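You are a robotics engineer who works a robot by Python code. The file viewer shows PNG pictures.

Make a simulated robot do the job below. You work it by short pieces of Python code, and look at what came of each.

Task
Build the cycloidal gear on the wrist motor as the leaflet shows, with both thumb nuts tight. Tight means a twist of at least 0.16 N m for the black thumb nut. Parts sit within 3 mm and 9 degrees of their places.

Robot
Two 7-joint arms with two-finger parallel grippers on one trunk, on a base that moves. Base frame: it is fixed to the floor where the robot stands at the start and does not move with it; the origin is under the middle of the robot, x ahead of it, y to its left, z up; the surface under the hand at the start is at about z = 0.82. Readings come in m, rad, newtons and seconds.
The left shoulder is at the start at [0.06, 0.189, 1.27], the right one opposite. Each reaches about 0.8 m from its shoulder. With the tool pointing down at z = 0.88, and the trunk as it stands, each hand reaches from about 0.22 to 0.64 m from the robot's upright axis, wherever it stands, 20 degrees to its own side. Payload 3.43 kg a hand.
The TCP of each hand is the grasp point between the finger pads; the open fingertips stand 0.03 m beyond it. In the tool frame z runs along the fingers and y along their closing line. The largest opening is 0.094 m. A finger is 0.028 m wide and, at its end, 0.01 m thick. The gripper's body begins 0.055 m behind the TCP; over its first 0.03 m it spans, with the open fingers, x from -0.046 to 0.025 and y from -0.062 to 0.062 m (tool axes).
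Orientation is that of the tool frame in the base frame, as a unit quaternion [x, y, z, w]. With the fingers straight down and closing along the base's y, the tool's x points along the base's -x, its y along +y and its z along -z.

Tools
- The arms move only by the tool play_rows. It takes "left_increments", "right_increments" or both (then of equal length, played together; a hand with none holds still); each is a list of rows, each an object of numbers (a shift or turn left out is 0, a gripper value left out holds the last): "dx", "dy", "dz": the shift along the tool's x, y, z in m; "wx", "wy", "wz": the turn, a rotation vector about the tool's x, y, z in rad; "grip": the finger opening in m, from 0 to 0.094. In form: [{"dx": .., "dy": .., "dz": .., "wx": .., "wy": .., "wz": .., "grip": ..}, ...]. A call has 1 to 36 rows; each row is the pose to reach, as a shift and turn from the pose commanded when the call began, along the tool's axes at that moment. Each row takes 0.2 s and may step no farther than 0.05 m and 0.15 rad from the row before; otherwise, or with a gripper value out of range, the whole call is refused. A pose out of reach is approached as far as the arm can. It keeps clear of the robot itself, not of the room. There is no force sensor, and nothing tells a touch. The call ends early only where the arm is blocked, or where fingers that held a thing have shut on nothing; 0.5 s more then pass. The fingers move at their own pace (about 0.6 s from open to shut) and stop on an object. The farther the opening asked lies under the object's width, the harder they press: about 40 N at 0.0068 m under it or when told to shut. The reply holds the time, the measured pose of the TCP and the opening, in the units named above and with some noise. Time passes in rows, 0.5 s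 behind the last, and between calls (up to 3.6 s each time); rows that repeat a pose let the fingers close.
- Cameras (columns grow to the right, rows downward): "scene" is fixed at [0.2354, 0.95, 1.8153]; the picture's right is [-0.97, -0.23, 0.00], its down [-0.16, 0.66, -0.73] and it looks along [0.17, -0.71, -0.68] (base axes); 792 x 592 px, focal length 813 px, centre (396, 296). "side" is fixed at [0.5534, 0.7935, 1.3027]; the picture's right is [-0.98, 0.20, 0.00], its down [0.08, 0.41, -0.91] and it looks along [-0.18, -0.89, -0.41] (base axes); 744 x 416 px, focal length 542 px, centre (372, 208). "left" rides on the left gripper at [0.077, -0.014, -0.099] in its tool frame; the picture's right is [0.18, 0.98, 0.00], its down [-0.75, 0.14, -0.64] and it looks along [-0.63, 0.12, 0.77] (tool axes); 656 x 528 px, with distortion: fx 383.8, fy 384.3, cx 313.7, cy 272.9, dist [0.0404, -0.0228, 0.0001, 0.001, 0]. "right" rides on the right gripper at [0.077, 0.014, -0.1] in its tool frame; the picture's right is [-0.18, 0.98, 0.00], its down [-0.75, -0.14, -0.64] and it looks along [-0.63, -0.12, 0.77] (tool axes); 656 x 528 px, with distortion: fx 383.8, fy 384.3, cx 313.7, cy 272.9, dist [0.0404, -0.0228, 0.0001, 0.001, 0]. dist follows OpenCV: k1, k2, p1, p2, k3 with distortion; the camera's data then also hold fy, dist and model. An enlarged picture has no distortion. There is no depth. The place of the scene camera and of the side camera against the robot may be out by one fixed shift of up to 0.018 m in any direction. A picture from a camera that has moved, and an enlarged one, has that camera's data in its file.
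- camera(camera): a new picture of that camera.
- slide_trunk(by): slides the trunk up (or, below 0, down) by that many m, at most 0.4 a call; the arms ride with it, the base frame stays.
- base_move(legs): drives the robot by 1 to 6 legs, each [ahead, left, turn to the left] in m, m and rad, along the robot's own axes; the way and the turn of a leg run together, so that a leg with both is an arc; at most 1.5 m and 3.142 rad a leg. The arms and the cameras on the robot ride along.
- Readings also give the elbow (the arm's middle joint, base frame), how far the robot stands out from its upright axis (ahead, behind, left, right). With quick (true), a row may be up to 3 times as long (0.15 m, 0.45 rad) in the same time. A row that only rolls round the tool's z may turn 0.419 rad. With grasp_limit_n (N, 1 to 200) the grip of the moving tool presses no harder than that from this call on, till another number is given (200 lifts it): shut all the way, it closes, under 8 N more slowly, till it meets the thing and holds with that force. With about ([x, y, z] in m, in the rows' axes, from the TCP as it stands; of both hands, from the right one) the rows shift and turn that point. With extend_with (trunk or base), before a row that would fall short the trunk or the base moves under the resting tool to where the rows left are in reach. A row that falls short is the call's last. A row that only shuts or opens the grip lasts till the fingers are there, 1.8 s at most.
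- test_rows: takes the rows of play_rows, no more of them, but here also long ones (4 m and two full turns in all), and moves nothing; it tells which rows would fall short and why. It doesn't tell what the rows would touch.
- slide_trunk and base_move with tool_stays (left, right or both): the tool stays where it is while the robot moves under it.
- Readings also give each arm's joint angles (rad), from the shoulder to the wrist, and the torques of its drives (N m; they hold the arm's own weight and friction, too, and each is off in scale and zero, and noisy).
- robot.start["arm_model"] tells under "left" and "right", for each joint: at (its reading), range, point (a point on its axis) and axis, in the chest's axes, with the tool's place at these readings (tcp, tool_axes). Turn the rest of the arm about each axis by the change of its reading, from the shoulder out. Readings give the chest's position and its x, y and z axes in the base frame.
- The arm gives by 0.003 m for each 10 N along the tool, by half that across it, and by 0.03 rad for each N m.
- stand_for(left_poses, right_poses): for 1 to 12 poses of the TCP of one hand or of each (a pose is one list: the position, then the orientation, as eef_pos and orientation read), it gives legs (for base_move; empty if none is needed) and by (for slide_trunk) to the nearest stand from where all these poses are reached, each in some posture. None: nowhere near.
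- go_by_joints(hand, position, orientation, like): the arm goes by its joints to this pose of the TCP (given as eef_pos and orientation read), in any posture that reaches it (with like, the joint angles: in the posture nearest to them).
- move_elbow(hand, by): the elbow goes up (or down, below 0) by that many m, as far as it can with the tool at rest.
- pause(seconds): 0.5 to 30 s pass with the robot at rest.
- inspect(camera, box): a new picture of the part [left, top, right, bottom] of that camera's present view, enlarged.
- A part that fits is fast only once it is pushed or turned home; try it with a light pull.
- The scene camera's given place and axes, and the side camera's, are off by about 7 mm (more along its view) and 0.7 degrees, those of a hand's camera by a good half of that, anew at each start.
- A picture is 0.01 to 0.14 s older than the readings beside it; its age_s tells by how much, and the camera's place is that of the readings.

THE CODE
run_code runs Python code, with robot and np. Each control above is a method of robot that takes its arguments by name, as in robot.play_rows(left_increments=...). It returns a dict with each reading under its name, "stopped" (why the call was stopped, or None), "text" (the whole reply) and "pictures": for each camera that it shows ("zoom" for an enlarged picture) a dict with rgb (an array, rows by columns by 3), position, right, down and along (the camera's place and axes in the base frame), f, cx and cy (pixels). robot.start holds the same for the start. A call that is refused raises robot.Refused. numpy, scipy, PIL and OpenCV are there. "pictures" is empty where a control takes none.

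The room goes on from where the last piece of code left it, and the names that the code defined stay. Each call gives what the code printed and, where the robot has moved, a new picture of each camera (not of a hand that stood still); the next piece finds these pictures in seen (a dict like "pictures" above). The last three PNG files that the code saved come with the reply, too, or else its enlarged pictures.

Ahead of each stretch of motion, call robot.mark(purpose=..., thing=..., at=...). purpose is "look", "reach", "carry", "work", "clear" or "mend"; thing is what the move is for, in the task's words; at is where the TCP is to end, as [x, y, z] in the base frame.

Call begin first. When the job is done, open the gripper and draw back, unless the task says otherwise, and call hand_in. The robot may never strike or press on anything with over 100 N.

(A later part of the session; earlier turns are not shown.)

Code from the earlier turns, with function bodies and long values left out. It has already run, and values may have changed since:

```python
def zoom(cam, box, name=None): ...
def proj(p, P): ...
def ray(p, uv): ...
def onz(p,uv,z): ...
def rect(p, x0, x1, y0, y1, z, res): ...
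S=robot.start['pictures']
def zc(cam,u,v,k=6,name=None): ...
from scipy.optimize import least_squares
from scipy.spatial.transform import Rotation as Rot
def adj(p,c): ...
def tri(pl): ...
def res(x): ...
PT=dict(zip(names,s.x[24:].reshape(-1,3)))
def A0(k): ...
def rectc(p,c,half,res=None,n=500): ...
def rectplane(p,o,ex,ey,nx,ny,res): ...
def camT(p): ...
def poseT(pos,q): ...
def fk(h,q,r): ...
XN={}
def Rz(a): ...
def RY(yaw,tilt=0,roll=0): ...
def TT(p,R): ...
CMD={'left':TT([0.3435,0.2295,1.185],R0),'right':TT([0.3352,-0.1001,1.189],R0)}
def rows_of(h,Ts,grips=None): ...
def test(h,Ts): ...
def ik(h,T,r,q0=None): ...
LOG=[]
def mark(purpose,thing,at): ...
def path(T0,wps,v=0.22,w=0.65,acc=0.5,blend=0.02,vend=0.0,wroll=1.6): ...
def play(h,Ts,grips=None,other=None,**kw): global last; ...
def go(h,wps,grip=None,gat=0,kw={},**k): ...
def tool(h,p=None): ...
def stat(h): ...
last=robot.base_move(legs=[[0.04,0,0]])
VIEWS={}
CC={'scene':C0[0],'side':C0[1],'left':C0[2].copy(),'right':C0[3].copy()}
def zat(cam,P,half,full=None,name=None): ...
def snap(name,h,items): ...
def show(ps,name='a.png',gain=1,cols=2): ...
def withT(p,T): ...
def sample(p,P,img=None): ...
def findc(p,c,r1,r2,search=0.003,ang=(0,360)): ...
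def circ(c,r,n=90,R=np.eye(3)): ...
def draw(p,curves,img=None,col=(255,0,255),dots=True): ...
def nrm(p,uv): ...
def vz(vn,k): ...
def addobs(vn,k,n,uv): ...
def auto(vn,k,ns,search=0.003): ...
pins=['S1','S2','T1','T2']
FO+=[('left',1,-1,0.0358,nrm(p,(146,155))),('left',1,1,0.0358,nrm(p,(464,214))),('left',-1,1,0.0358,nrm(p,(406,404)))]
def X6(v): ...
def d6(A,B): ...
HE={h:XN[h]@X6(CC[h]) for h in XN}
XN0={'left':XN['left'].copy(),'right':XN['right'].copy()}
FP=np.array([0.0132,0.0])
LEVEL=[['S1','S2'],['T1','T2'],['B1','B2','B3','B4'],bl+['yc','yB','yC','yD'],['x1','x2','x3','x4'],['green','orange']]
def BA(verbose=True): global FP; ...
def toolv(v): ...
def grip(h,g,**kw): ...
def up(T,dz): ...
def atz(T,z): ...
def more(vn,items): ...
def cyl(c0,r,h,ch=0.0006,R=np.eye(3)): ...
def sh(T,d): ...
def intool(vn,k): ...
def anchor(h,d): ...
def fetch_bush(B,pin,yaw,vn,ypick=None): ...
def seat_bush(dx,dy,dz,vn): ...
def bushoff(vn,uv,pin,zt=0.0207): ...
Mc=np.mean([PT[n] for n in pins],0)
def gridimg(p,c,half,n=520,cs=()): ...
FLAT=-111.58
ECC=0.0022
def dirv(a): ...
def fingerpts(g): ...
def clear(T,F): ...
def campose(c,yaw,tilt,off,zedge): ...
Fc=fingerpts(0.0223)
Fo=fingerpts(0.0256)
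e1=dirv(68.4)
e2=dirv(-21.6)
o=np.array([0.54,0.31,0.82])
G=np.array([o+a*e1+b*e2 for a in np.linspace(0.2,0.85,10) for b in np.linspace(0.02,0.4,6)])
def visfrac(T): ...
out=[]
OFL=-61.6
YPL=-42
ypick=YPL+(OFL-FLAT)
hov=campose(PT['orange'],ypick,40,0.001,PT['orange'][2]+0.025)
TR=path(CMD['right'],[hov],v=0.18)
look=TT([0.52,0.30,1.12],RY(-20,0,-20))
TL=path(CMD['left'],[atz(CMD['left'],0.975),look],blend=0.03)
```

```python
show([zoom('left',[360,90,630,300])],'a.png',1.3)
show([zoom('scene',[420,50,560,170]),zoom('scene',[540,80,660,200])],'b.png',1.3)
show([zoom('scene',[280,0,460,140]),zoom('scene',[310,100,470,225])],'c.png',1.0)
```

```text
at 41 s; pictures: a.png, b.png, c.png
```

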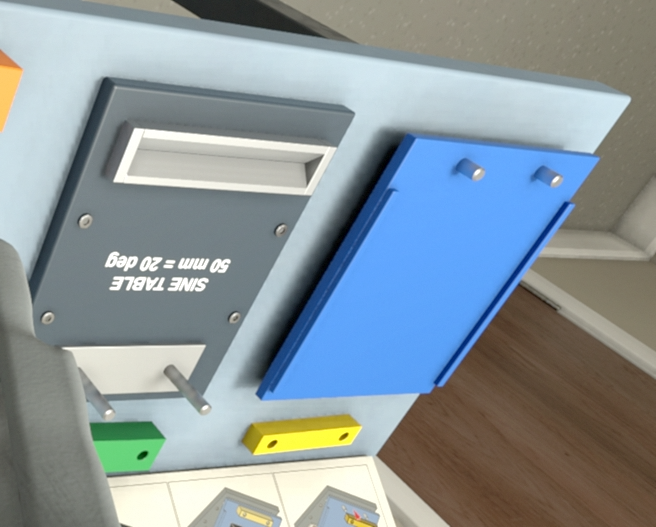

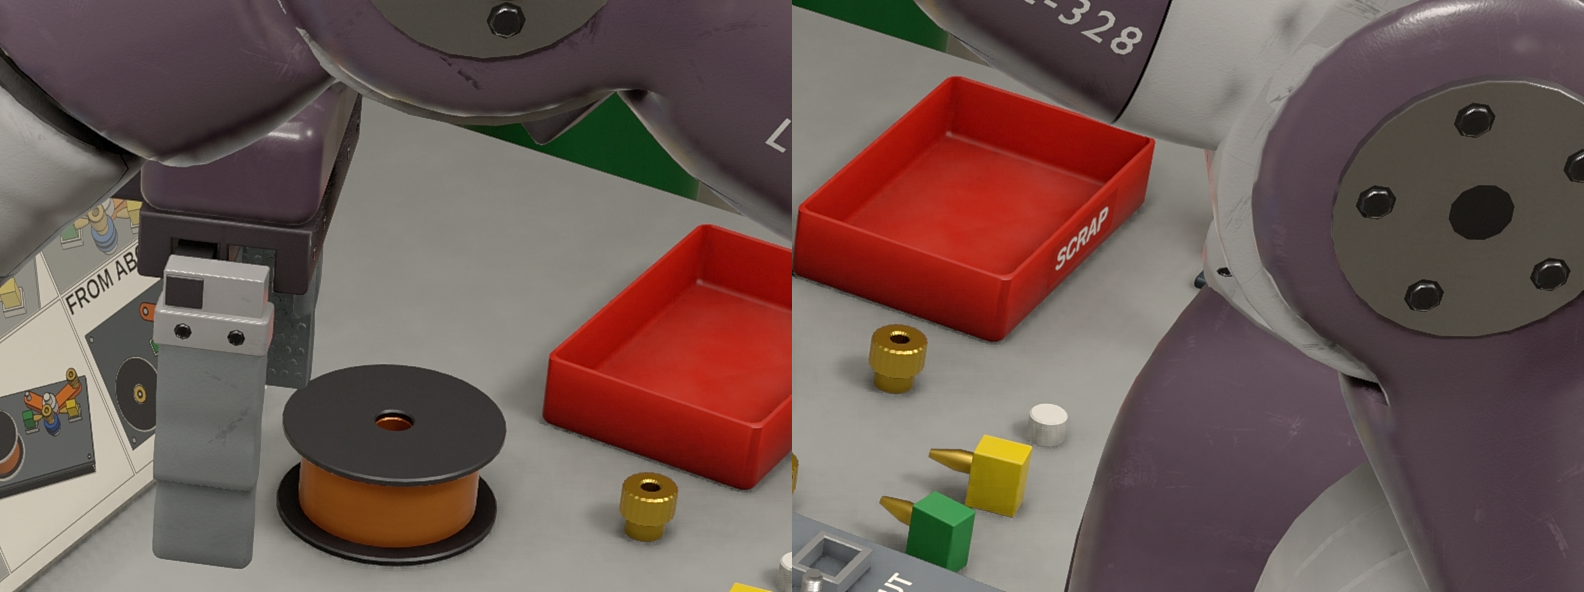

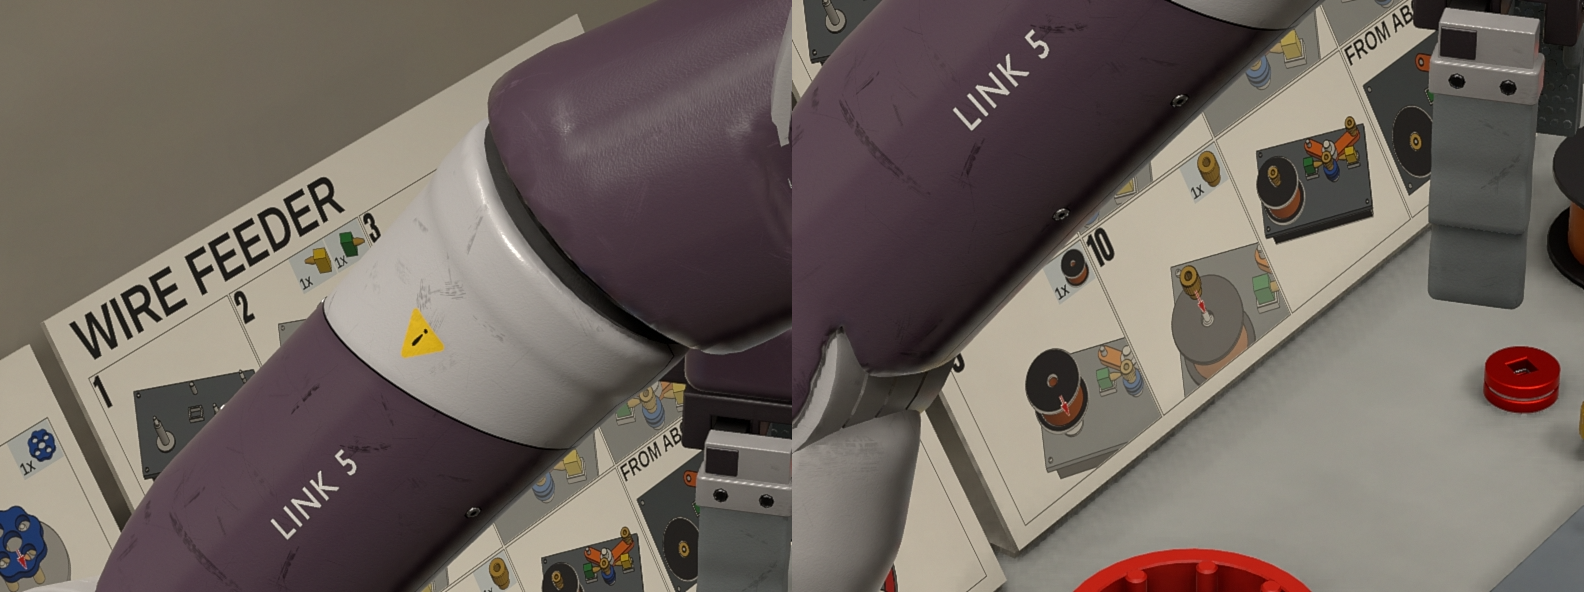

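```python
GFL=51.1
def wrap(a): return (a+180)%360-180
for nm,c,fl,hs in (('orange',Mc+ECC*dirv(FLAT),OFL,['right','left']),('green',Mc-ECC*dirv(FLAT),GFL,['left','right'])):
    for y0 in (-42,-93,138,87):
        best=[]
        for yaw in range(y0-9,y0+10,3):
            lo,hi=0.018,0.042
            for _ in range(8):
                m=(lo+hi)/2;T=campose(c,yaw,40,0.001,Mc[2]+m)
                if clear(T,Fc).min()>0.0006 and clear(T,Fo).min()>0.0003:hi=m
                else:lo=m
            best.append((round(hi*1000,1),yaw))
        print(nm,best)
        yaw=min(best)[1];yp=wrap(yaw+fl-FLAT)
        for h in hs:
            a=ik(h,campose(PT[nm],yp,40,0.001,0.825),last);b=ik(h,campose(c,yaw,40,0.001,0.893),last);b2=ik(h,campose(c,yaw,40,0.001,0.93),last)
            print('   ',h,round(yp),a[0],round(a[1],1),'|',yaw,b[0],round(b[1],1),round(b2[1],1))
```

```text
orange [(27.7, -51), (26.5, -48), (25.1, -45), (24.5, -42), (25.1, -39), (25.7, -36), (26.3, -33)]
    right 8 [-0.2929  1.3875  0.0745  1.5991  0.1407  0.7774  0.0174] 0.0 | -42 [-0.3366  1.4347 -0.2146  1.476   0.7519  0.9599  0.4699] 6.6 10.2
    left 8 [-0.6465  1.6057 -0.2145  1.4047  0.5861  0.9599  0.2943] 2.9 | -42 [-0.4589  1.3861 -0.2151  1.5745 -0.2096  0.9599 -0.1124] 45.9 51.1
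orange [(26.0, -102), (25.2, -99), (24.3, -96), (24.8, -93), (26.2, -90), (27.5, -87), (28.8, -84)]
    right -46 [ 0.0421  1.316   0.1784  1.7678  0.8761  0.6154 -0.145 ] 0.0 | -96 [-0.3211  0.6435  1.0878  1.1704  1.7004  0.6315  0.3744] 0.0 0.0
    left -46 [-0.8919  1.5782 -0.215   1.3917  0.0674  0.9599  0.0364] 45.9 | -96 [-0.6884  1.2329  0.0659  1.5496 -0.764   0.888  -0.3155] 0.0 0.0
orange [(26.2, 129), (25.2, 132), (24.4, 135), (24.7, 138), (25.7, 141), (26.5, 144), (27.1, 147)]
    right -175 [-0.8483  0.4462  1.6581  1.1801  0.9018 -0.7135  3.002 ] 76.5 | 135 [-0.9653  1.2069  0.1236  1.5076 -1.0796  0.8002 -0.4217] 0.0 0.0
    left -175 [-1.3196  0.8731  1.0697  1.1255 -1.6475  0.6898 -0.114 ] 0.0 | 135 [-0.1174  0.4247  1.3123  1.4322  2.4936  0.7201 -0.0265] 0.0 0.0
orange [(28.9, 78), (28.3, 81), (27.7, 84), (27.1, 87), (26.6, 90), (26.3, 93), (27.3, 96)]
    right 143 [-1.0257  0.8157  1.1641  1.4534 -1.8133  0.7196  0.4494] 0.0 | 93 [-0.85    1.4227 -0.2148  1.4653 -0.5585  0.9599 -0.3543] 42.0 46.1
    left 143 [-0.7422  0.5152  1.6581  0.9219  2.8623  0.6137  0.3009] 77.2 | 93 [0.0379 0.8627 0.6339 1.5768 1.5045 0.6998 0.1053] 0.0 0.0
green [(26.2, -51), (25.2, -48), (24.3, -45), (24.7, -42), (25.7, -39), (26.5, -36), (27.1, -33)]
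    left 118 [-0.0714  0.9533  1.0733  0.7957  1.7183  0.5852  0.5033] 0.0 | -45 [-0.4637  1.3867 -0.215   1.5755 -0.2454  0.9599 -0.1315] 43.8 48.9
    right 118 [-0.7465  1.7142 -0.2147  1.0483 -0.839   0.9599 -0.6926] 14.2 | -45 [-0.3342  1.439  -0.214   1.4682  0.7817  0.9599  0.493 ] 2.0 5.4
green [(29.0, -102), (28.3, -99), (27.7, -96), (27.2, -93), (26.7, -90), (26.4, -87), (27.3, -84)]
    left 76 [-0.0315  1.5377  0.052   1.063   0.9151  0.9133  0.6172] 0.0 | -87 [-0.6479  1.2702  0.0374  1.4816 -0.6456  0.957  -0.3283] 0.0 2.6
    right 76 [-0.6346  1.6411 -0.2148  1.1252 -0.4866  0.9599 -0.3708] 90.9 | -87 [-0.3097  0.7739  0.8795  1.2333  1.5154  0.6721  0.4017] 0.0 0.0
green [(27.7, 129), (26.5, 132), (25.1, 135), (24.5, 138), (25.0, 141), (25.7, 144), (26.3, 147)]
    left -59 [-0.4768  1.619  -0.215   1.1955 -0.4059  0.9599 -0.285 ] 84.5 | 138 [-0.1244  0.4173  1.3214  1.4382  2.5563  0.7276 -0.031 ] 0.0 0.0
    right -59 [-0.2128  1.7055 -0.2148  1.0581  0.8092  0.9599  0.6623] 22.7 | 138 [-0.9704  1.1967  0.1363  1.515  -1.1273  0.7834 -0.4182] 0.0 0.0
green [(26.1, 78), (25.2, 81), (24.4, 84), (24.8, 87), (26.2, 90), (27.5, 93), (28.9, 96)]
    left -113 [-0.6336  1.5426  0.0486  1.0557 -0.9067  0.9203 -0.6199] 0.0 | 84 [0.0452 1.0847 0.2355 1.7433 1.3314 0.7131 0.1174] 0.0 0.0
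    right -113 [-0.2457  1.0122  1.0174  0.7282  1.7177  0.5425  0.6133] 0.0 | 84 [-0.82    1.42   -0.2148  1.4545 -0.4719  0.9599 -0.3026] 56.7 60.8
at 41 s; pictures: none, as the robot has not moved
```

```python
print(tri([(vz('R0','full'),(214.3,154.3)),(vz('S0','side_y'),(589,59))]),tri([(vz('R0','full'),(218,4.5)),(vz('C0','scene_f'),(771,299))]),tri([(vz('R0','full'),(148,63)),(vz('C0','scene_f'),(738,58))]))
for uv in [(62,300),(555,363)]:
    p=withT(S['left'],HE['left']);d=ray(p,uv);print(p['position']+d*(-0.055-p['position'][2])/d[2])
YPL=-96;ypick=YPL+(OFL-FLAT)
hov=campose(PT['orange'],ypick,40,0.001,PT['orange'][2]+0.022)
TR=path(CMD['right'],[up(hov,0.04),hov],v=0.18)
print(test('right',TR))
mark('reach','orange cam',hov[:3,3])
play('right',TR,[0.04]*len(TR),grasp_limit_n=25)
stat('right');print(last['right_joint angles'])
V=snap('R12','right',{'o':(PT['orange'],0.03)})
SV=snap('S12','side',{'o':(PT['orange']+[0,0,0.02],0.04)});CV=snap('C12','scene',{'o':(PT['orange']+[0,0,0.02],0.04)})
show([V['z']['o'],SV['z']['o'],CV['z']['o']],'a.png',1.3)
```

```text
[ 0.4139 -0.2389  0.8609] [ 0.2785 -0.185   0.8616] [ 0.3042 -0.2466  0.9189]
[ 0.0237 -0.0467 -0.055 ]
[ 0.0244  0.0462 -0.055 ]
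every row is in reach
right cmd [ 0.325  -0.1059  0.8815] cam [ 0.3253 -0.1057  0.8792] read [0.3248, -0.1065, 0.8801] dmm [ 0.3197  0.2309 -2.2667] drot [-0.0002  0.0004 -0.0058] grip 0.0402 tq [0.23, -9.44, -5.24, -0.08, 0.07, 0.74, -0.15]
[0.04, 1.042, 0.555, 1.597, 0.813, 0.661, -0.058]
at 43 s; pictures: scene, right, side, a.png
```

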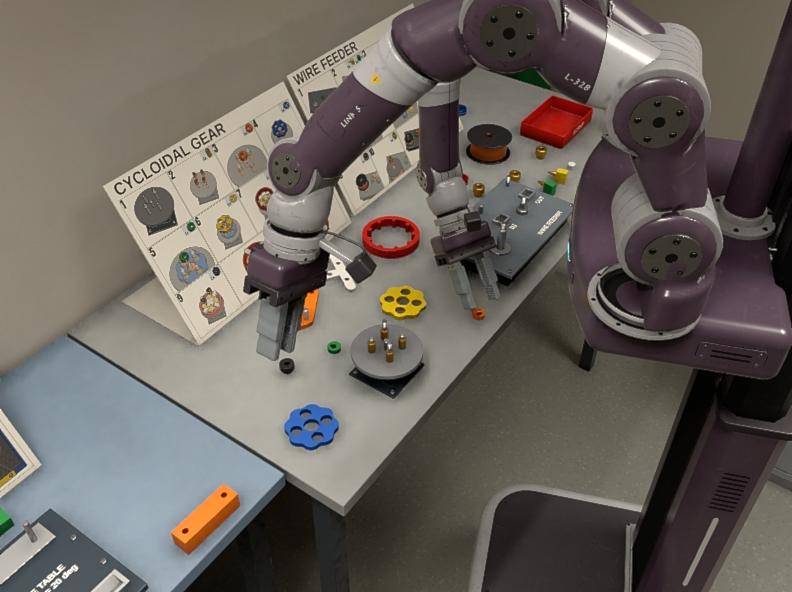

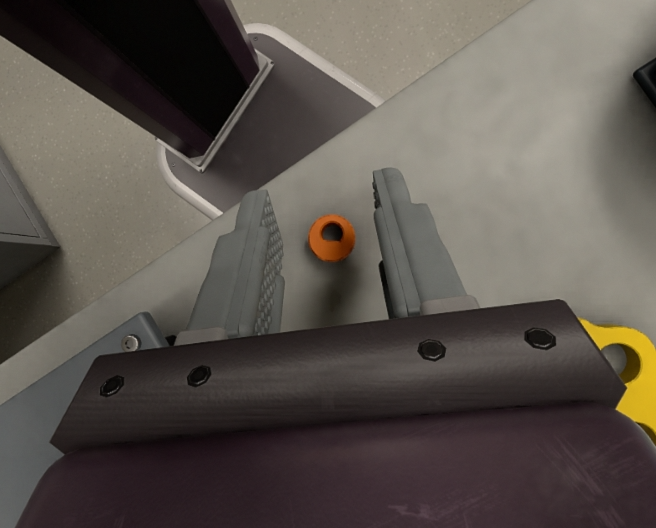

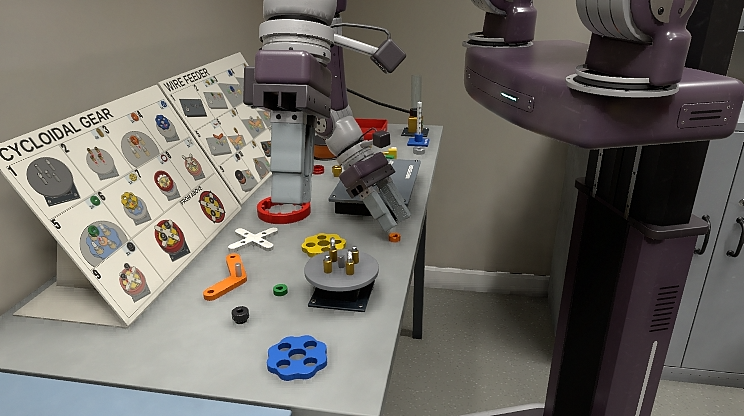

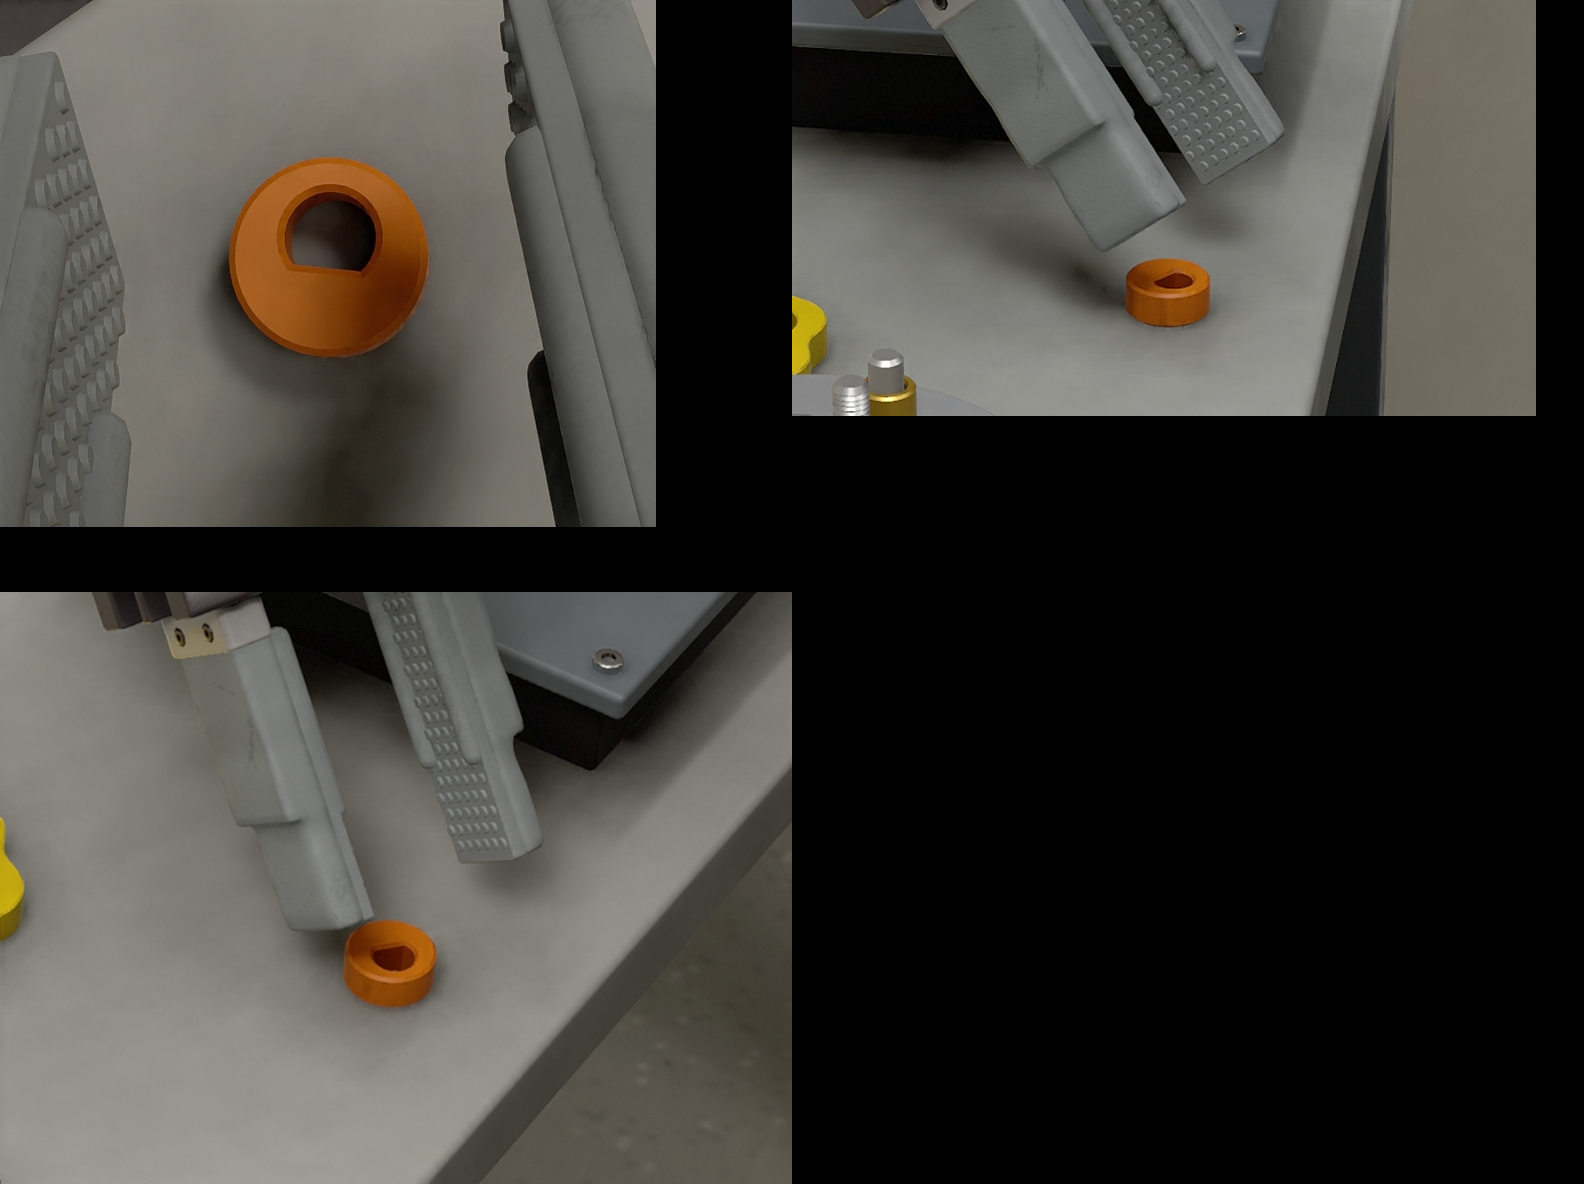

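```python
PT['w2']=np.array([0.2785,-0.185,0.8616])
more('R12',{'w':(PT['w2'],0.012)})
c=findc(vz('R12','o'),PT['orange'],0.0103,0.0109);print(c-PT['orange']);addobs('R12','o','orange',proj(vz('R12','o'),c))
def fing(T,g,L=0.02):
    out=[]
    for sy in(-1,1):
        y=sy*(g/2+FP[1]);w=FP[0];Q=np.array([[-w,y,0.03-L],[-w,y,0.03],[w,y,0.03],[w,y,0.03-L]])
        Q=np.vstack([np.linspace(Q[i],Q[i+1],40) for i in range(3)]);out.append(Q@T[:3,:3].T+T[:3,3])
    return out
def zfix(cam,P,k=12): return adj(zc(cam,*proj(vz('S0' if cam=='side' else 'C0','full'),P),k),CC[cam])
T=camT(vz('R12','o'))@np.linalg.inv(HE['right'])
sd=zfix('side',PT['orange']+[0,0,0.015],10);sc=zfix('scene',PT['orange']+[0,0,0.015],14)
cs=fing(T,0.0402)+cyl(PT['orange']-[0,0,0.009],0.0114,0.009,0.0008)
show([draw(vz('R12','o'),cs),VIEWS['R12']['z']['w'],draw(sd,cs),draw(sc,cs)],'a.png',1.3)
```

```text
[-0.0009  0.0011  0.    ]
at 43 s; pictures: a.png
```

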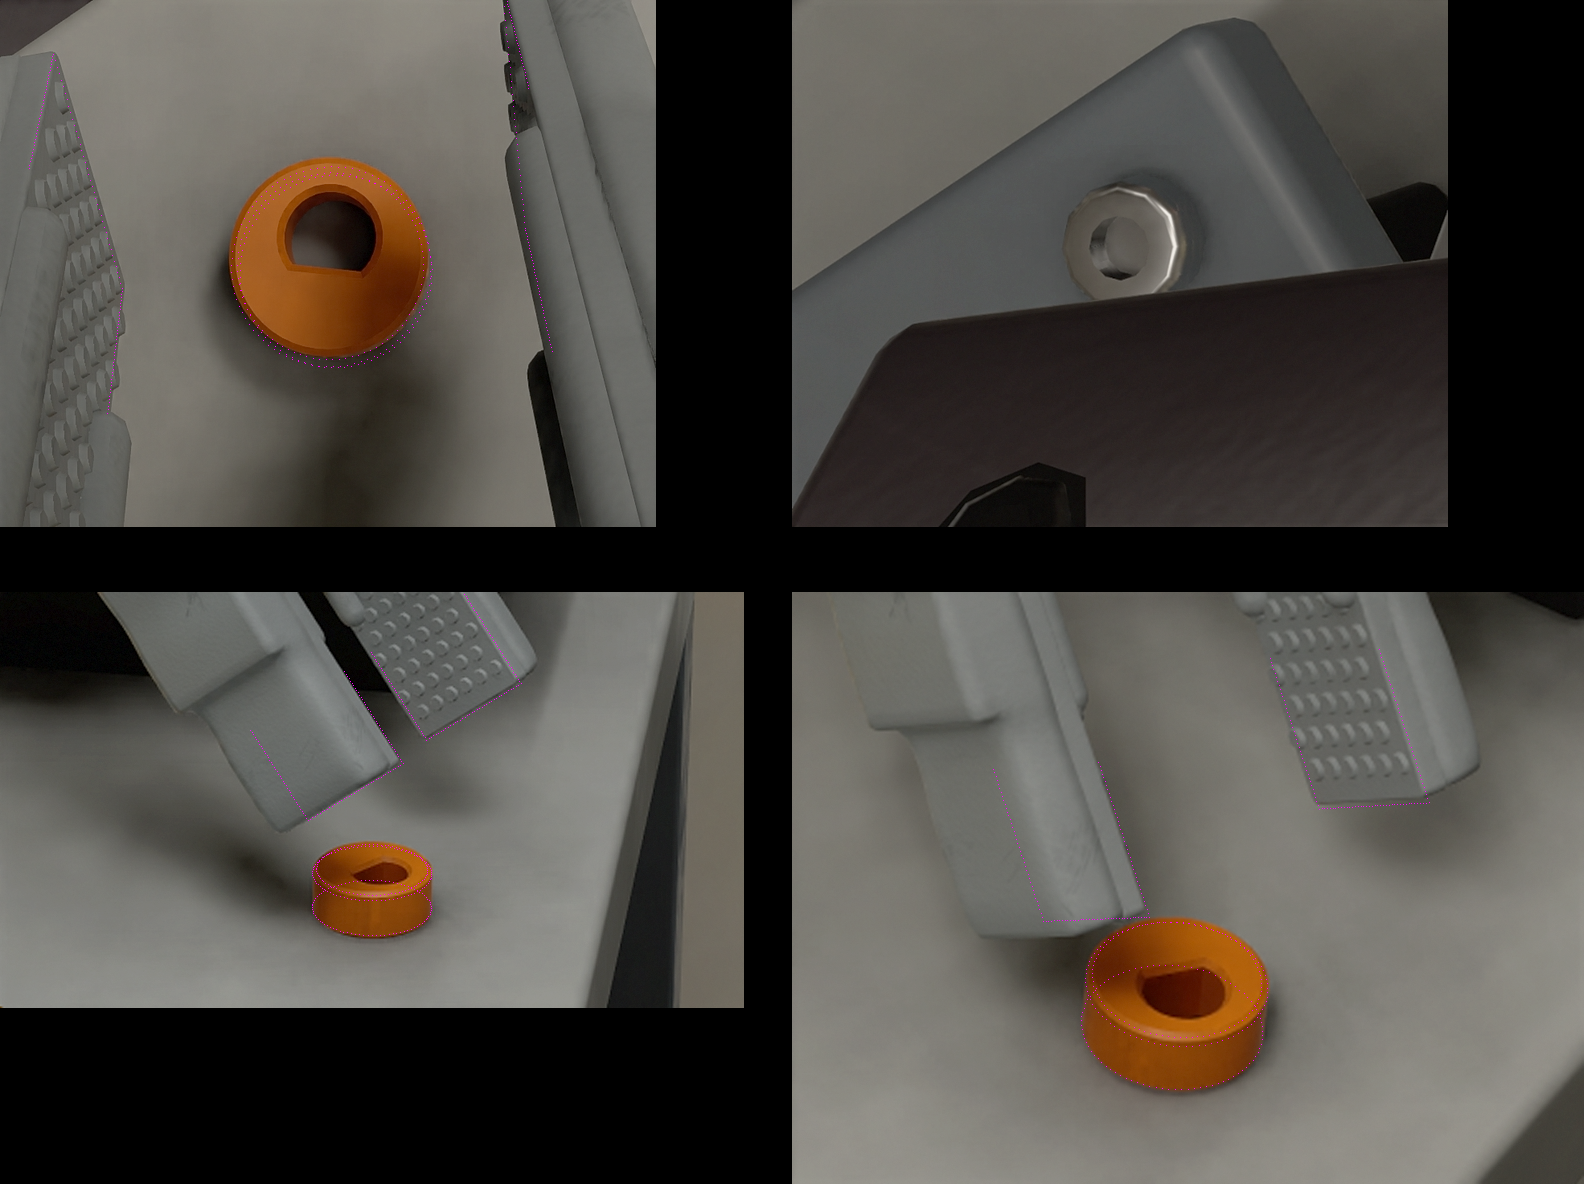

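```python
FX=[]  # (hand view, fixed view, sx, sy, opening, obs)
def BA(verbose=True,tol=2.5):
    global FP
    vs=[v for v in VIEWS if VIEWS[v]['obs']];ns=sorted({n for v in vs for n in VIEWS[v]['obs']});hs=['left','right']
    T0={v:VIEWS[v].get('T',camT(adj(VIEWS[v]['full'],CC[VIEWS[v]['h']]))) for v in vs}
    pri={}
    for v in vs:
        V=VIEWS[v];h=V['h']
        pri[v]=(camT(V['full']),)+((poseT(V['read'][h+'_eef_pos'],V['read'][h+'_orientation']),fk(h,V['read'][h+'_joint angles'],V['read'])) if h in hs else ())
    def unpack(x):
        he={h:HE[h]@X6(x[6*i:6*i+6]) for i,h in enumerate(hs)};xn={h:XN[h]@X6(x[12+6*i:18+6*i]) for i,h in enumerate(hs)}
        fp=FP+x[24:26];T={v:T0[v]@X6(x[26+6*i:32+6*i]) for i,v in enumerate(vs)};o=26+6*len(vs)
        return he,xn,fp,T,{n:PT[n]+x[o+3*i:o+3*i+3] for i,n in enumerate(ns)}
    def f(x,lab=None):
        he,xn,fp,T,P=unpack(x);r=[];TTs={}
        def add(l,a):
            r.append(np.atleast_1d(a))
            if lab is not None: lab.append((l,a))
        for v in vs:
            V=VIEWS[v];h=V['h']
            for n,o in V['obs'].items():
                c=(P[n]-T[v][:3,3])@T[v][:3,:3];add((v,n),(c[:2]/c[2]-o[:2])/np.hypot(0.45/o[2],0.00005/c[2]))
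            if h in hs:
                Tt=TTs[v]=T[v]@np.linalg.inv(he[h])
                add((v,'cam'),d6(Tt@xn[h],pri[v][0])/([0.001]*3+[0.002]*3));add((v,'tcp'),d6(Tt,pri[v][1])/([0.0008]*3+[0.002]*3));add((v,'fk'),d6(Tt,pri[v][2])/([0.001]*3+[0.002]*3))
            else: add((v,'cam'),d6(T[v],pri[v][0])/([0.012]*3+[0.009]*3))
        for h in hs:
            add((h,'he'),d6(he[h],xn[h])/([0.003]*3+[0.005]*3));add((h,'xn'),d6(xn[h],XN0[h])/([0.0005]*3+[0.003]*3))
        for h,sx,sy,g,o in FO:
            c=(np.array([sx*fp[0],sy*(g/2+fp[1]),0.03])-he[h][:3,3])@he[h][:3,:3];add((h,'fing',sx,sy),(c[:2]/c[2]-o[:2])*c[2]/0.00025)
        for v,w,sx,sy,g,o in FX:
            c=((TTs[v]@[sx*fp[0],sy*(g/2+fp[1]),0.03,1])[:3]-T[w][:3,3])@T[w][:3,:3];add((v,w,sx,sy),(c[:2]/c[2]-o[:2])*c[2]/0.00025)
        for L in LEVEL:
            z=np.array([P[n][2] for n in L if n in P]);add(('lev',L[0]),(z-z.mean())/0.00005)
        add('sq',(P['S1']+P['S2']-P['T1']-P['T2'])[:2]/0.00003);a=(P['S2']-P['S1']);b=(P['T1']-P['T2']);add('sq2',np.array([a[0]-b[1],a[1]+b[0]])/0.00003)
        return np.concatenate(r)
    s=least_squares(f,np.zeros(26+6*len(vs)+3*len(ns)),x_scale=0.001,loss='soft_l1',f_scale=2,max_nfev=10)
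    lab=[];f(s.x,lab);he,xn,fp,T,P=unpack(s.x)
    HE.update(he);XN.update(xn);FP=fp;PT.update(P)
    for v in vs: VIEWS[v]['T']=T[v]
    for h in hs:
        D=np.linalg.inv(XN[h])@HE[h];CC[h]=np.r_[D[:3,3],Rot.from_matrix(D[:3,:3]).as_rotvec()]
    for v,h in(('C0','scene'),('S0','side')):
        D=np.linalg.inv(camT(VIEWS[v]['full']))@T[v];CC[h]=np.r_[D[:3,3],Rot.from_matrix(D[:3,:3]).as_rotvec()]
    Mc[:]=np.mean([PT[n] for n in pins],0);Mc[2]=PT['S1'][2]-0.0285
    print('rms',np.sqrt(np.mean(s.fun**2)),'FP',FP,'Mc',Mc)
    for l,a in lab:
        if np.abs(a).max()>tol: print(l,a)
    if verbose:
        for h in hs: print(h,HE[h][:3,3],CC[h])
FX+=[('R12','S0',-1,-1,0.0402,nrm(sd,(427,146))),('R12','S0',1,-1,0.0402,nrm(sd,(518,89))),('R12','S0',1,1,0.0402,nrm(sd,(399,170))),
     ('R12','C0',-1,-1,0.0402,nrm(sc,(526,212))),('R12','C0',1,-1,0.0402,nrm(sc,(632,205))),('R12','C0',1,1,0.0402,nrm(sc,(352,318)))]
p=VIEWS['R12']['z']['o'];FO+=[('right',1,-1,0.0402,nrm(p,(55,51))),('right',-1,-1,0.0402,nrm(p,(125,286)))]
FO[:]=[f for f in FO if f[:4]!=('right',-1,1,0.094)]
addobs('R12','w','w2',(328,247));addobs('C0','scene_f','w2',(771,298.5))
VIEWS['C0']['obs']['orange']=nrm(sc,(1177-792,978-592));VIEWS['S0']['obs']['orange']=nrm(sd,(372.5,866.5-592));del VIEWS['C0']['obs']['T1']
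for v in('L6','L7'):
    q=vz(v,'g');addobs(v,'g','green',proj(q,findc(q,PT['green'],0.0103,0.0109)))
BA()
T=toolv('R12');print(d6(T,CMD['right']),PT['orange'],PT['green'])
p=vz('R12','o');a=onz(p,(287,269.5),PT['orange'][2]);b=onz(p,(365,278),PT['orange'][2]);d=b-a;print(np.degrees(np.arctan2(d[1],d[0]))-90)
sd=withT(sd,VIEWS['S0']['T']);sc=withT(sc,VIEWS['C0']['T'])
def dshape(c,r,fl,ang):
    P=circ([0,0,0],r,120);P[:,0]=np.minimum(P[:,0],fl);return P@Rz(ang).T+c
cs=fing(T,0.0402)+cyl(PT['orange']-[0,0,0.0095],0.0114,0.0095,0.0008)+[dshape(PT['orange']-ECC*dirv(OFL),0.00605,0.00405,OFL)]
show([draw(vz('R12','o'),cs),draw(sd,cs),draw(sc,cs)],'a.png',1.3)
```

```text
rms 0.6342530042571507 FP [0.0135 0.0007] Mc [0.4427 0.0638 0.8688]
('R12', 'S0', -1, -1) [-2.6137 -0.4491]
left [ 0.0775 -0.013  -0.1032] [ 0.0021  0.0024 -0.0034  0.0004  0.0042 -0.0077]
right [ 0.0807  0.0117 -0.1067] [-0.0027  0.0021 -0.0072 -0.0005 -0.0047 -0.0033]
[ 0.0008 -0.0006 -0.002  -0.0003  0.001  -0.0057] [ 0.3182 -0.099   0.8291] [0.5395 0.0391 0.8291]
-60.99012176022583
at 43 s; pictures: a.png
```

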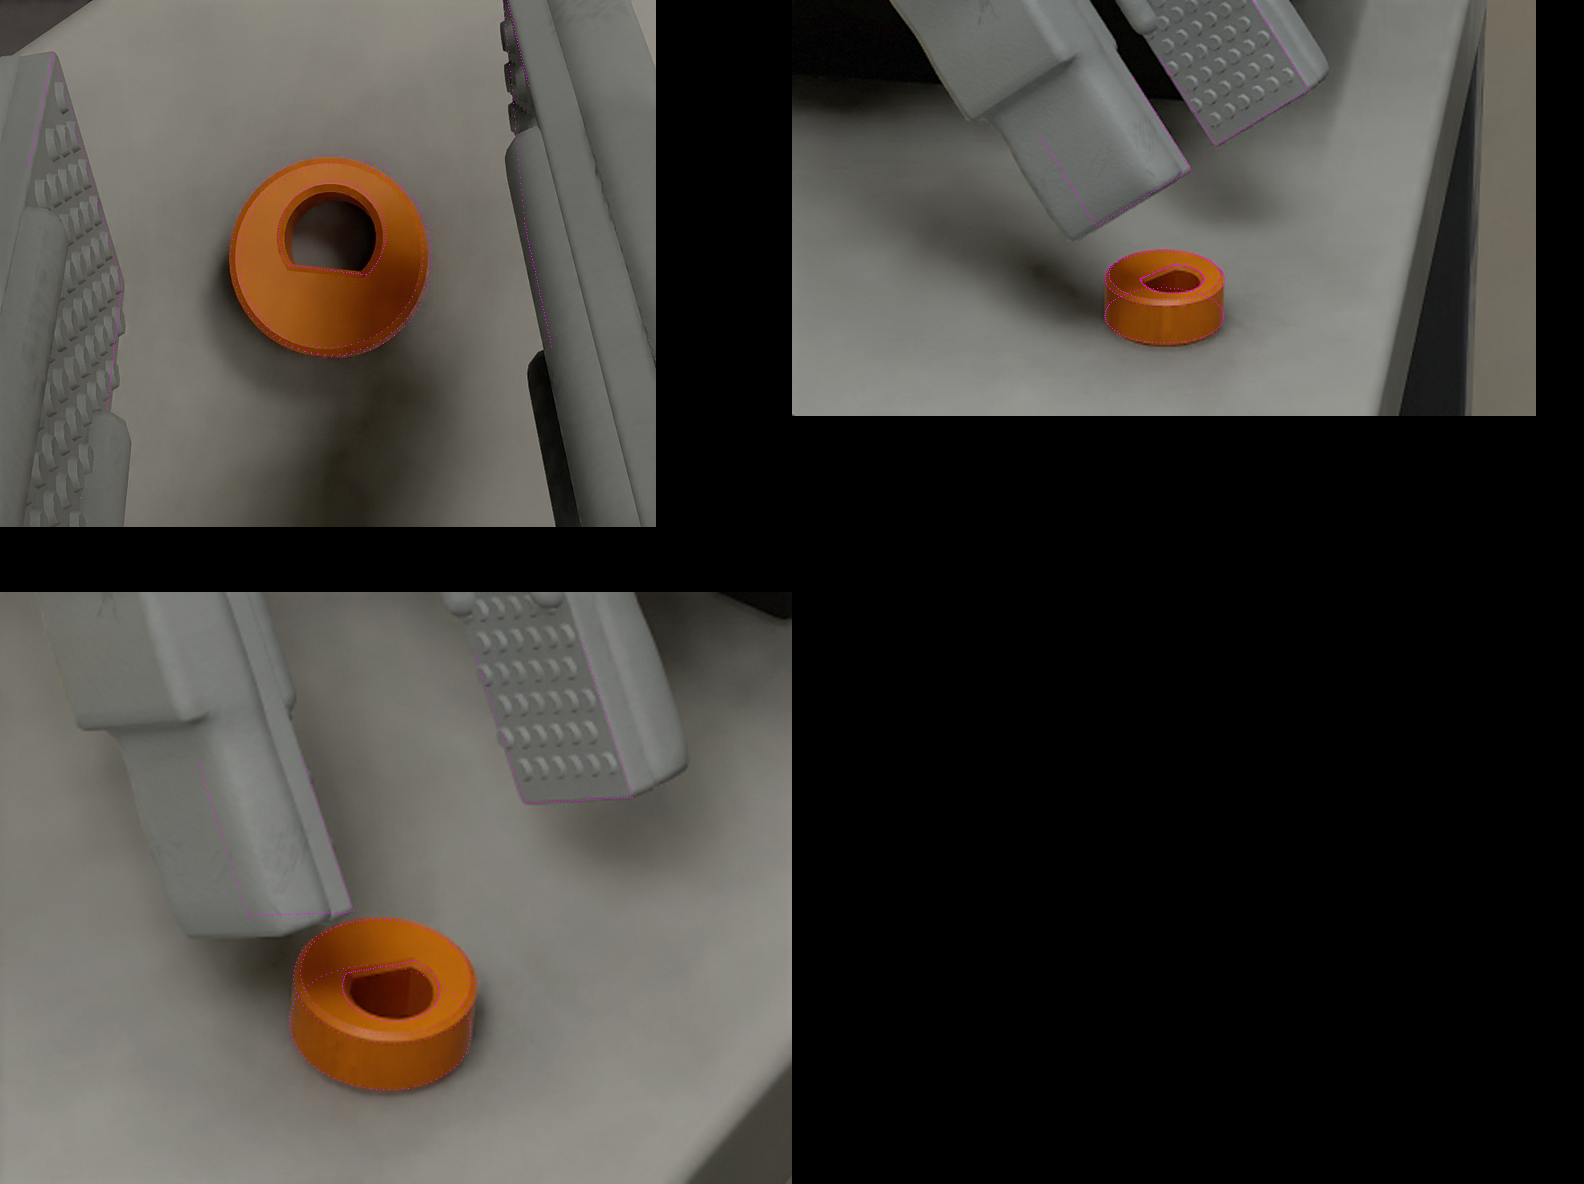

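```python
OFL=-61.2;ZT=0.8192
CMD['right']=toolv('R12')
tg=campose(PT['orange'],YPL+(OFL-FLAT),40,0.0013,PT['orange'][2]-0.0037)
mark('reach','orange cam',tg[:3,3])
go('right',[tg],grip=0.03,v=0.05)
stat('right')
V=snap('R13','right',{'o':(PT['orange'],0.022)})
sd=zfix('side',PT['orange']+[0,0,0.003],12);sc=zfix('scene',PT['orange']+[0,0,0.003],14)
V['T']=tg@HE['right']
cs=fing(tg,last['right_gripper_width'])+cyl(PT['orange']-[0,0,0.01],0.0114,0.01,0.0008)
print(findc(vz('R13','o'),PT['orange'],0.0103,0.0109)-PT['orange'])
show([draw(vz('R13','o'),cs),draw(sd,cs),draw(sc,cs)],'a.png',1.3)
```

```text
right cmd [ 0.3251 -0.106   0.8563] cam [ 0.3249 -0.1055  0.8569] read [0.3241, -0.1055, 0.8585] dmm [-0.1422  0.5017  0.6085] drot [ 0.0027 -0.0029  0.0054] grip 0.03 tq [-0.04, -9.02, -5.49, -0.27, -0.06, 0.91, -0.05]
[ 0.0002 -0.0002  0.    ]
at 45 s; pictures: scene, right, side, a.png
```

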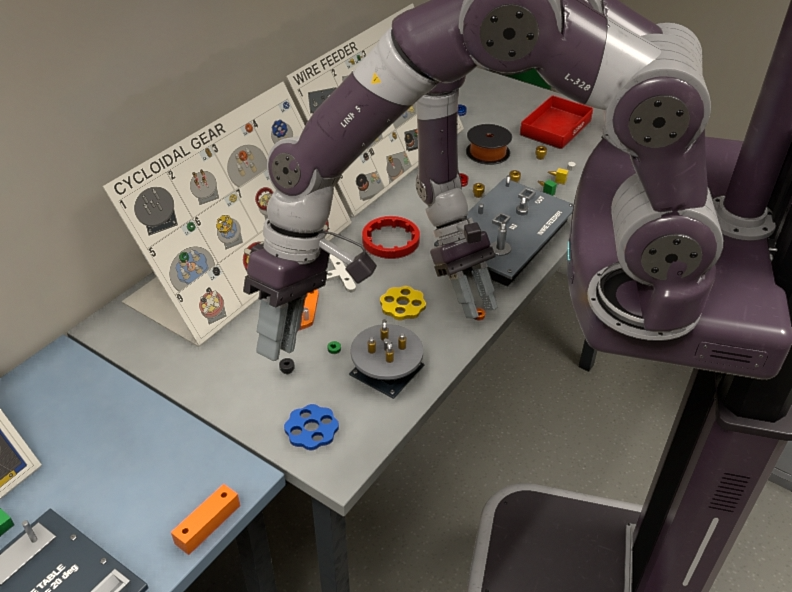

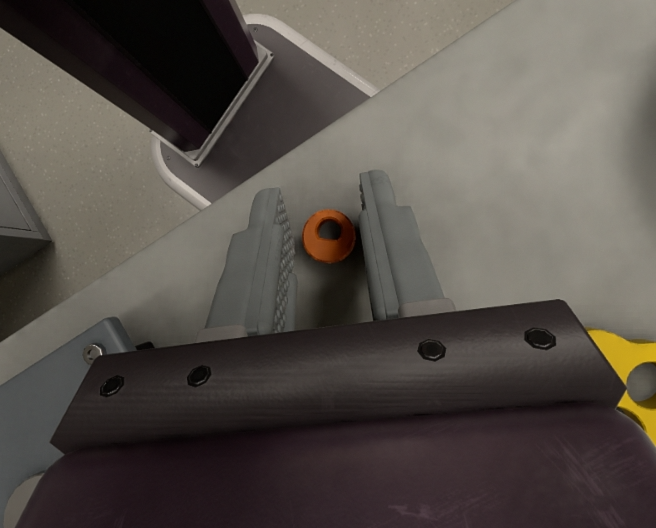

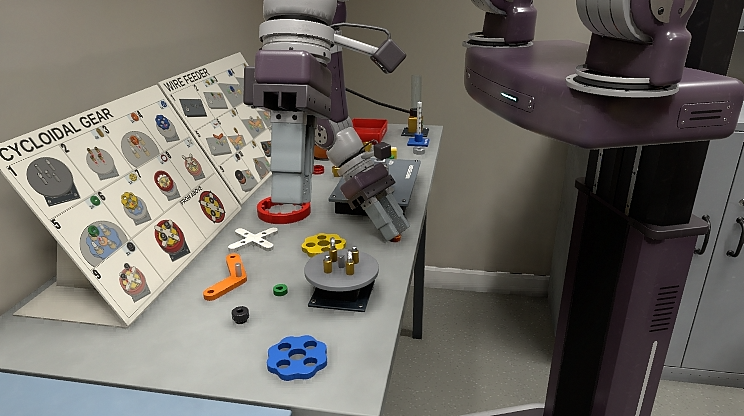

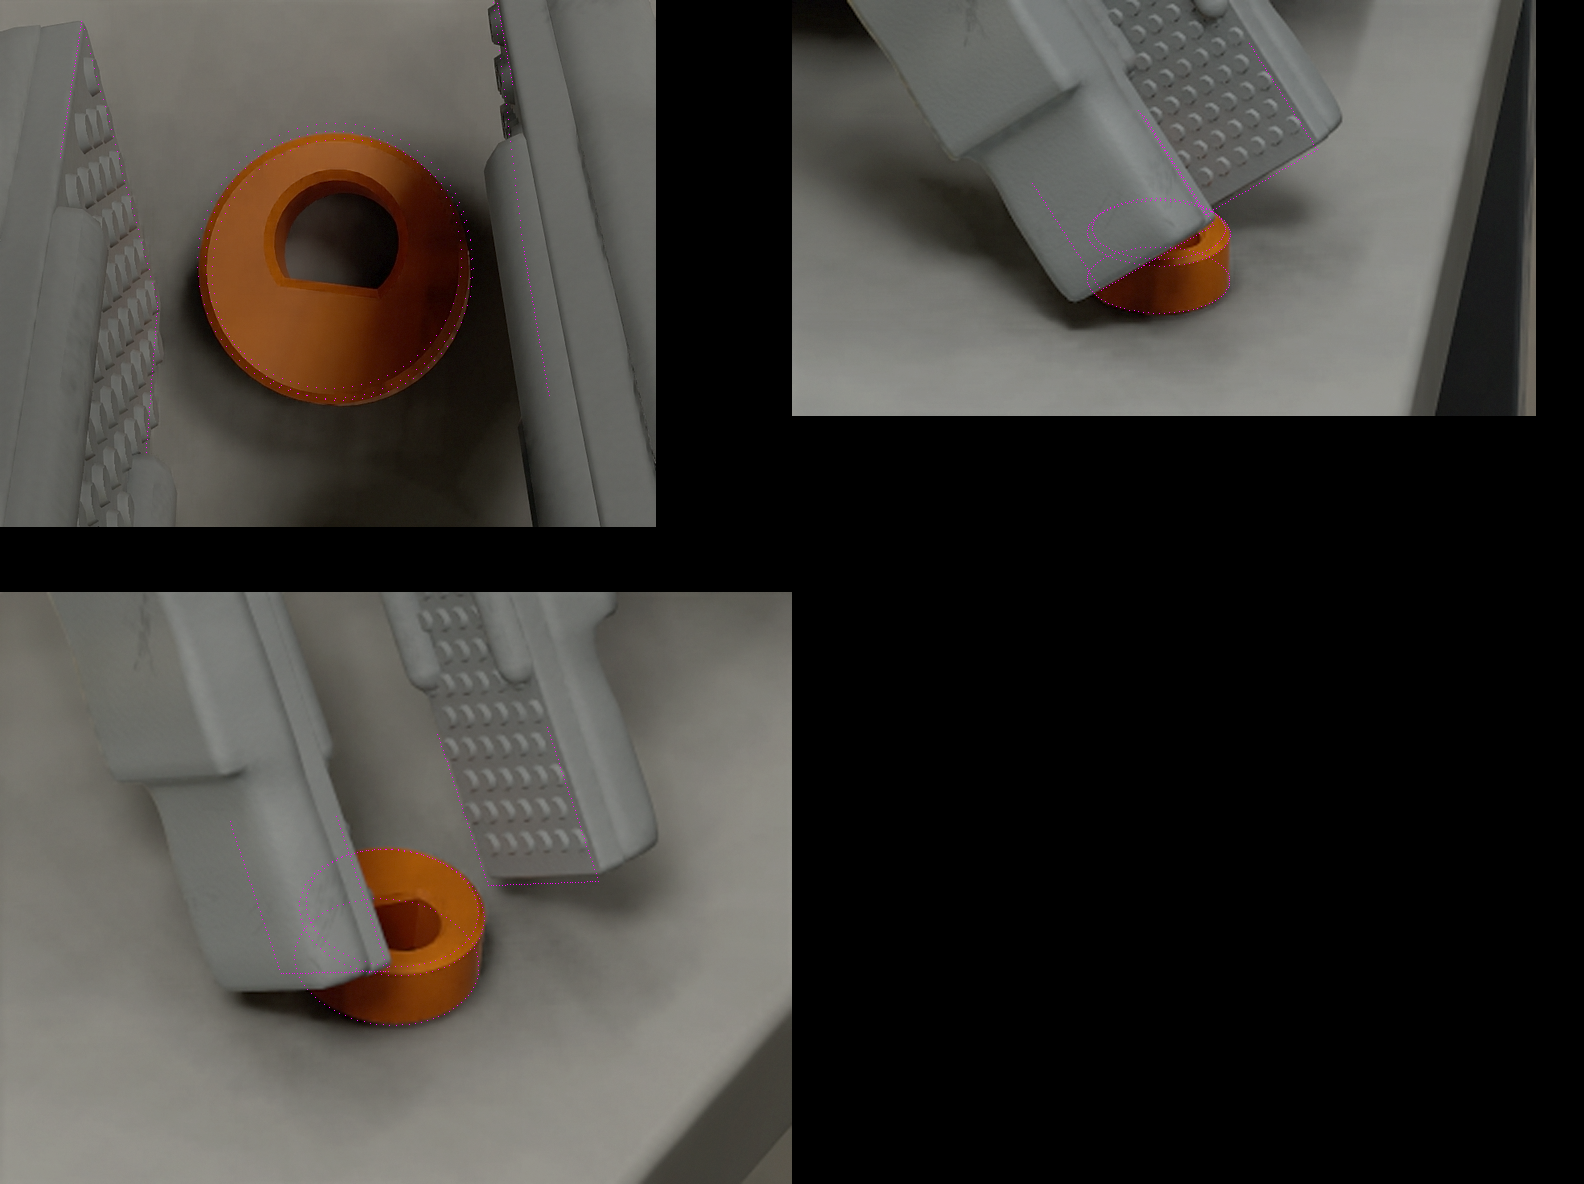

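```python
tg2=sh(tg,0.0004*dirv(-45.6)+[0,0,-0.0009])
play('right',[tg2,tg2],[None,0.0],grasp_limit_n=18)
anchor('right',[-0.0003,0.0003,0.0009,0.002,-0.002,0.004])
stat('right')
V=snap('R14','right',{'o':(PT['orange'],0.022)})
sd=zfix('side',PT['orange']+[0,0,0.003],12);sc=zfix('scene',PT['orange']+[0,0,0.003],14)
V['T']=tg@HE['right']
cs=fing(tg,last['right_gripper_width'])+cyl(PT['orange']-[0,0,0.01],0.0114,0.01,0.0008)
print(findc(vz('R14','o'),PT['orange'],0.0103,0.0109)-PT['orange'])
show([draw(vz('R14','o'),cs),draw(sd,cs),draw(sc,cs)],'a.png',1.3)
```

```text
right cmd [ 0.3251 -0.106   0.8563] cam [ 0.3254 -0.1048  0.8558] read [0.324, -0.1055, 0.858] dmm [ 0.3263  1.1999 -0.4449] drot [0.0007 0.0026 0.0006] grip 0.0215 tq [0.6, -9.02, -5.06, -0.47, -0.04, 0.57, -0.05]
[0.0001 0.0001 0.    ]
at 46 s; pictures: scene, right, side, a.png
```

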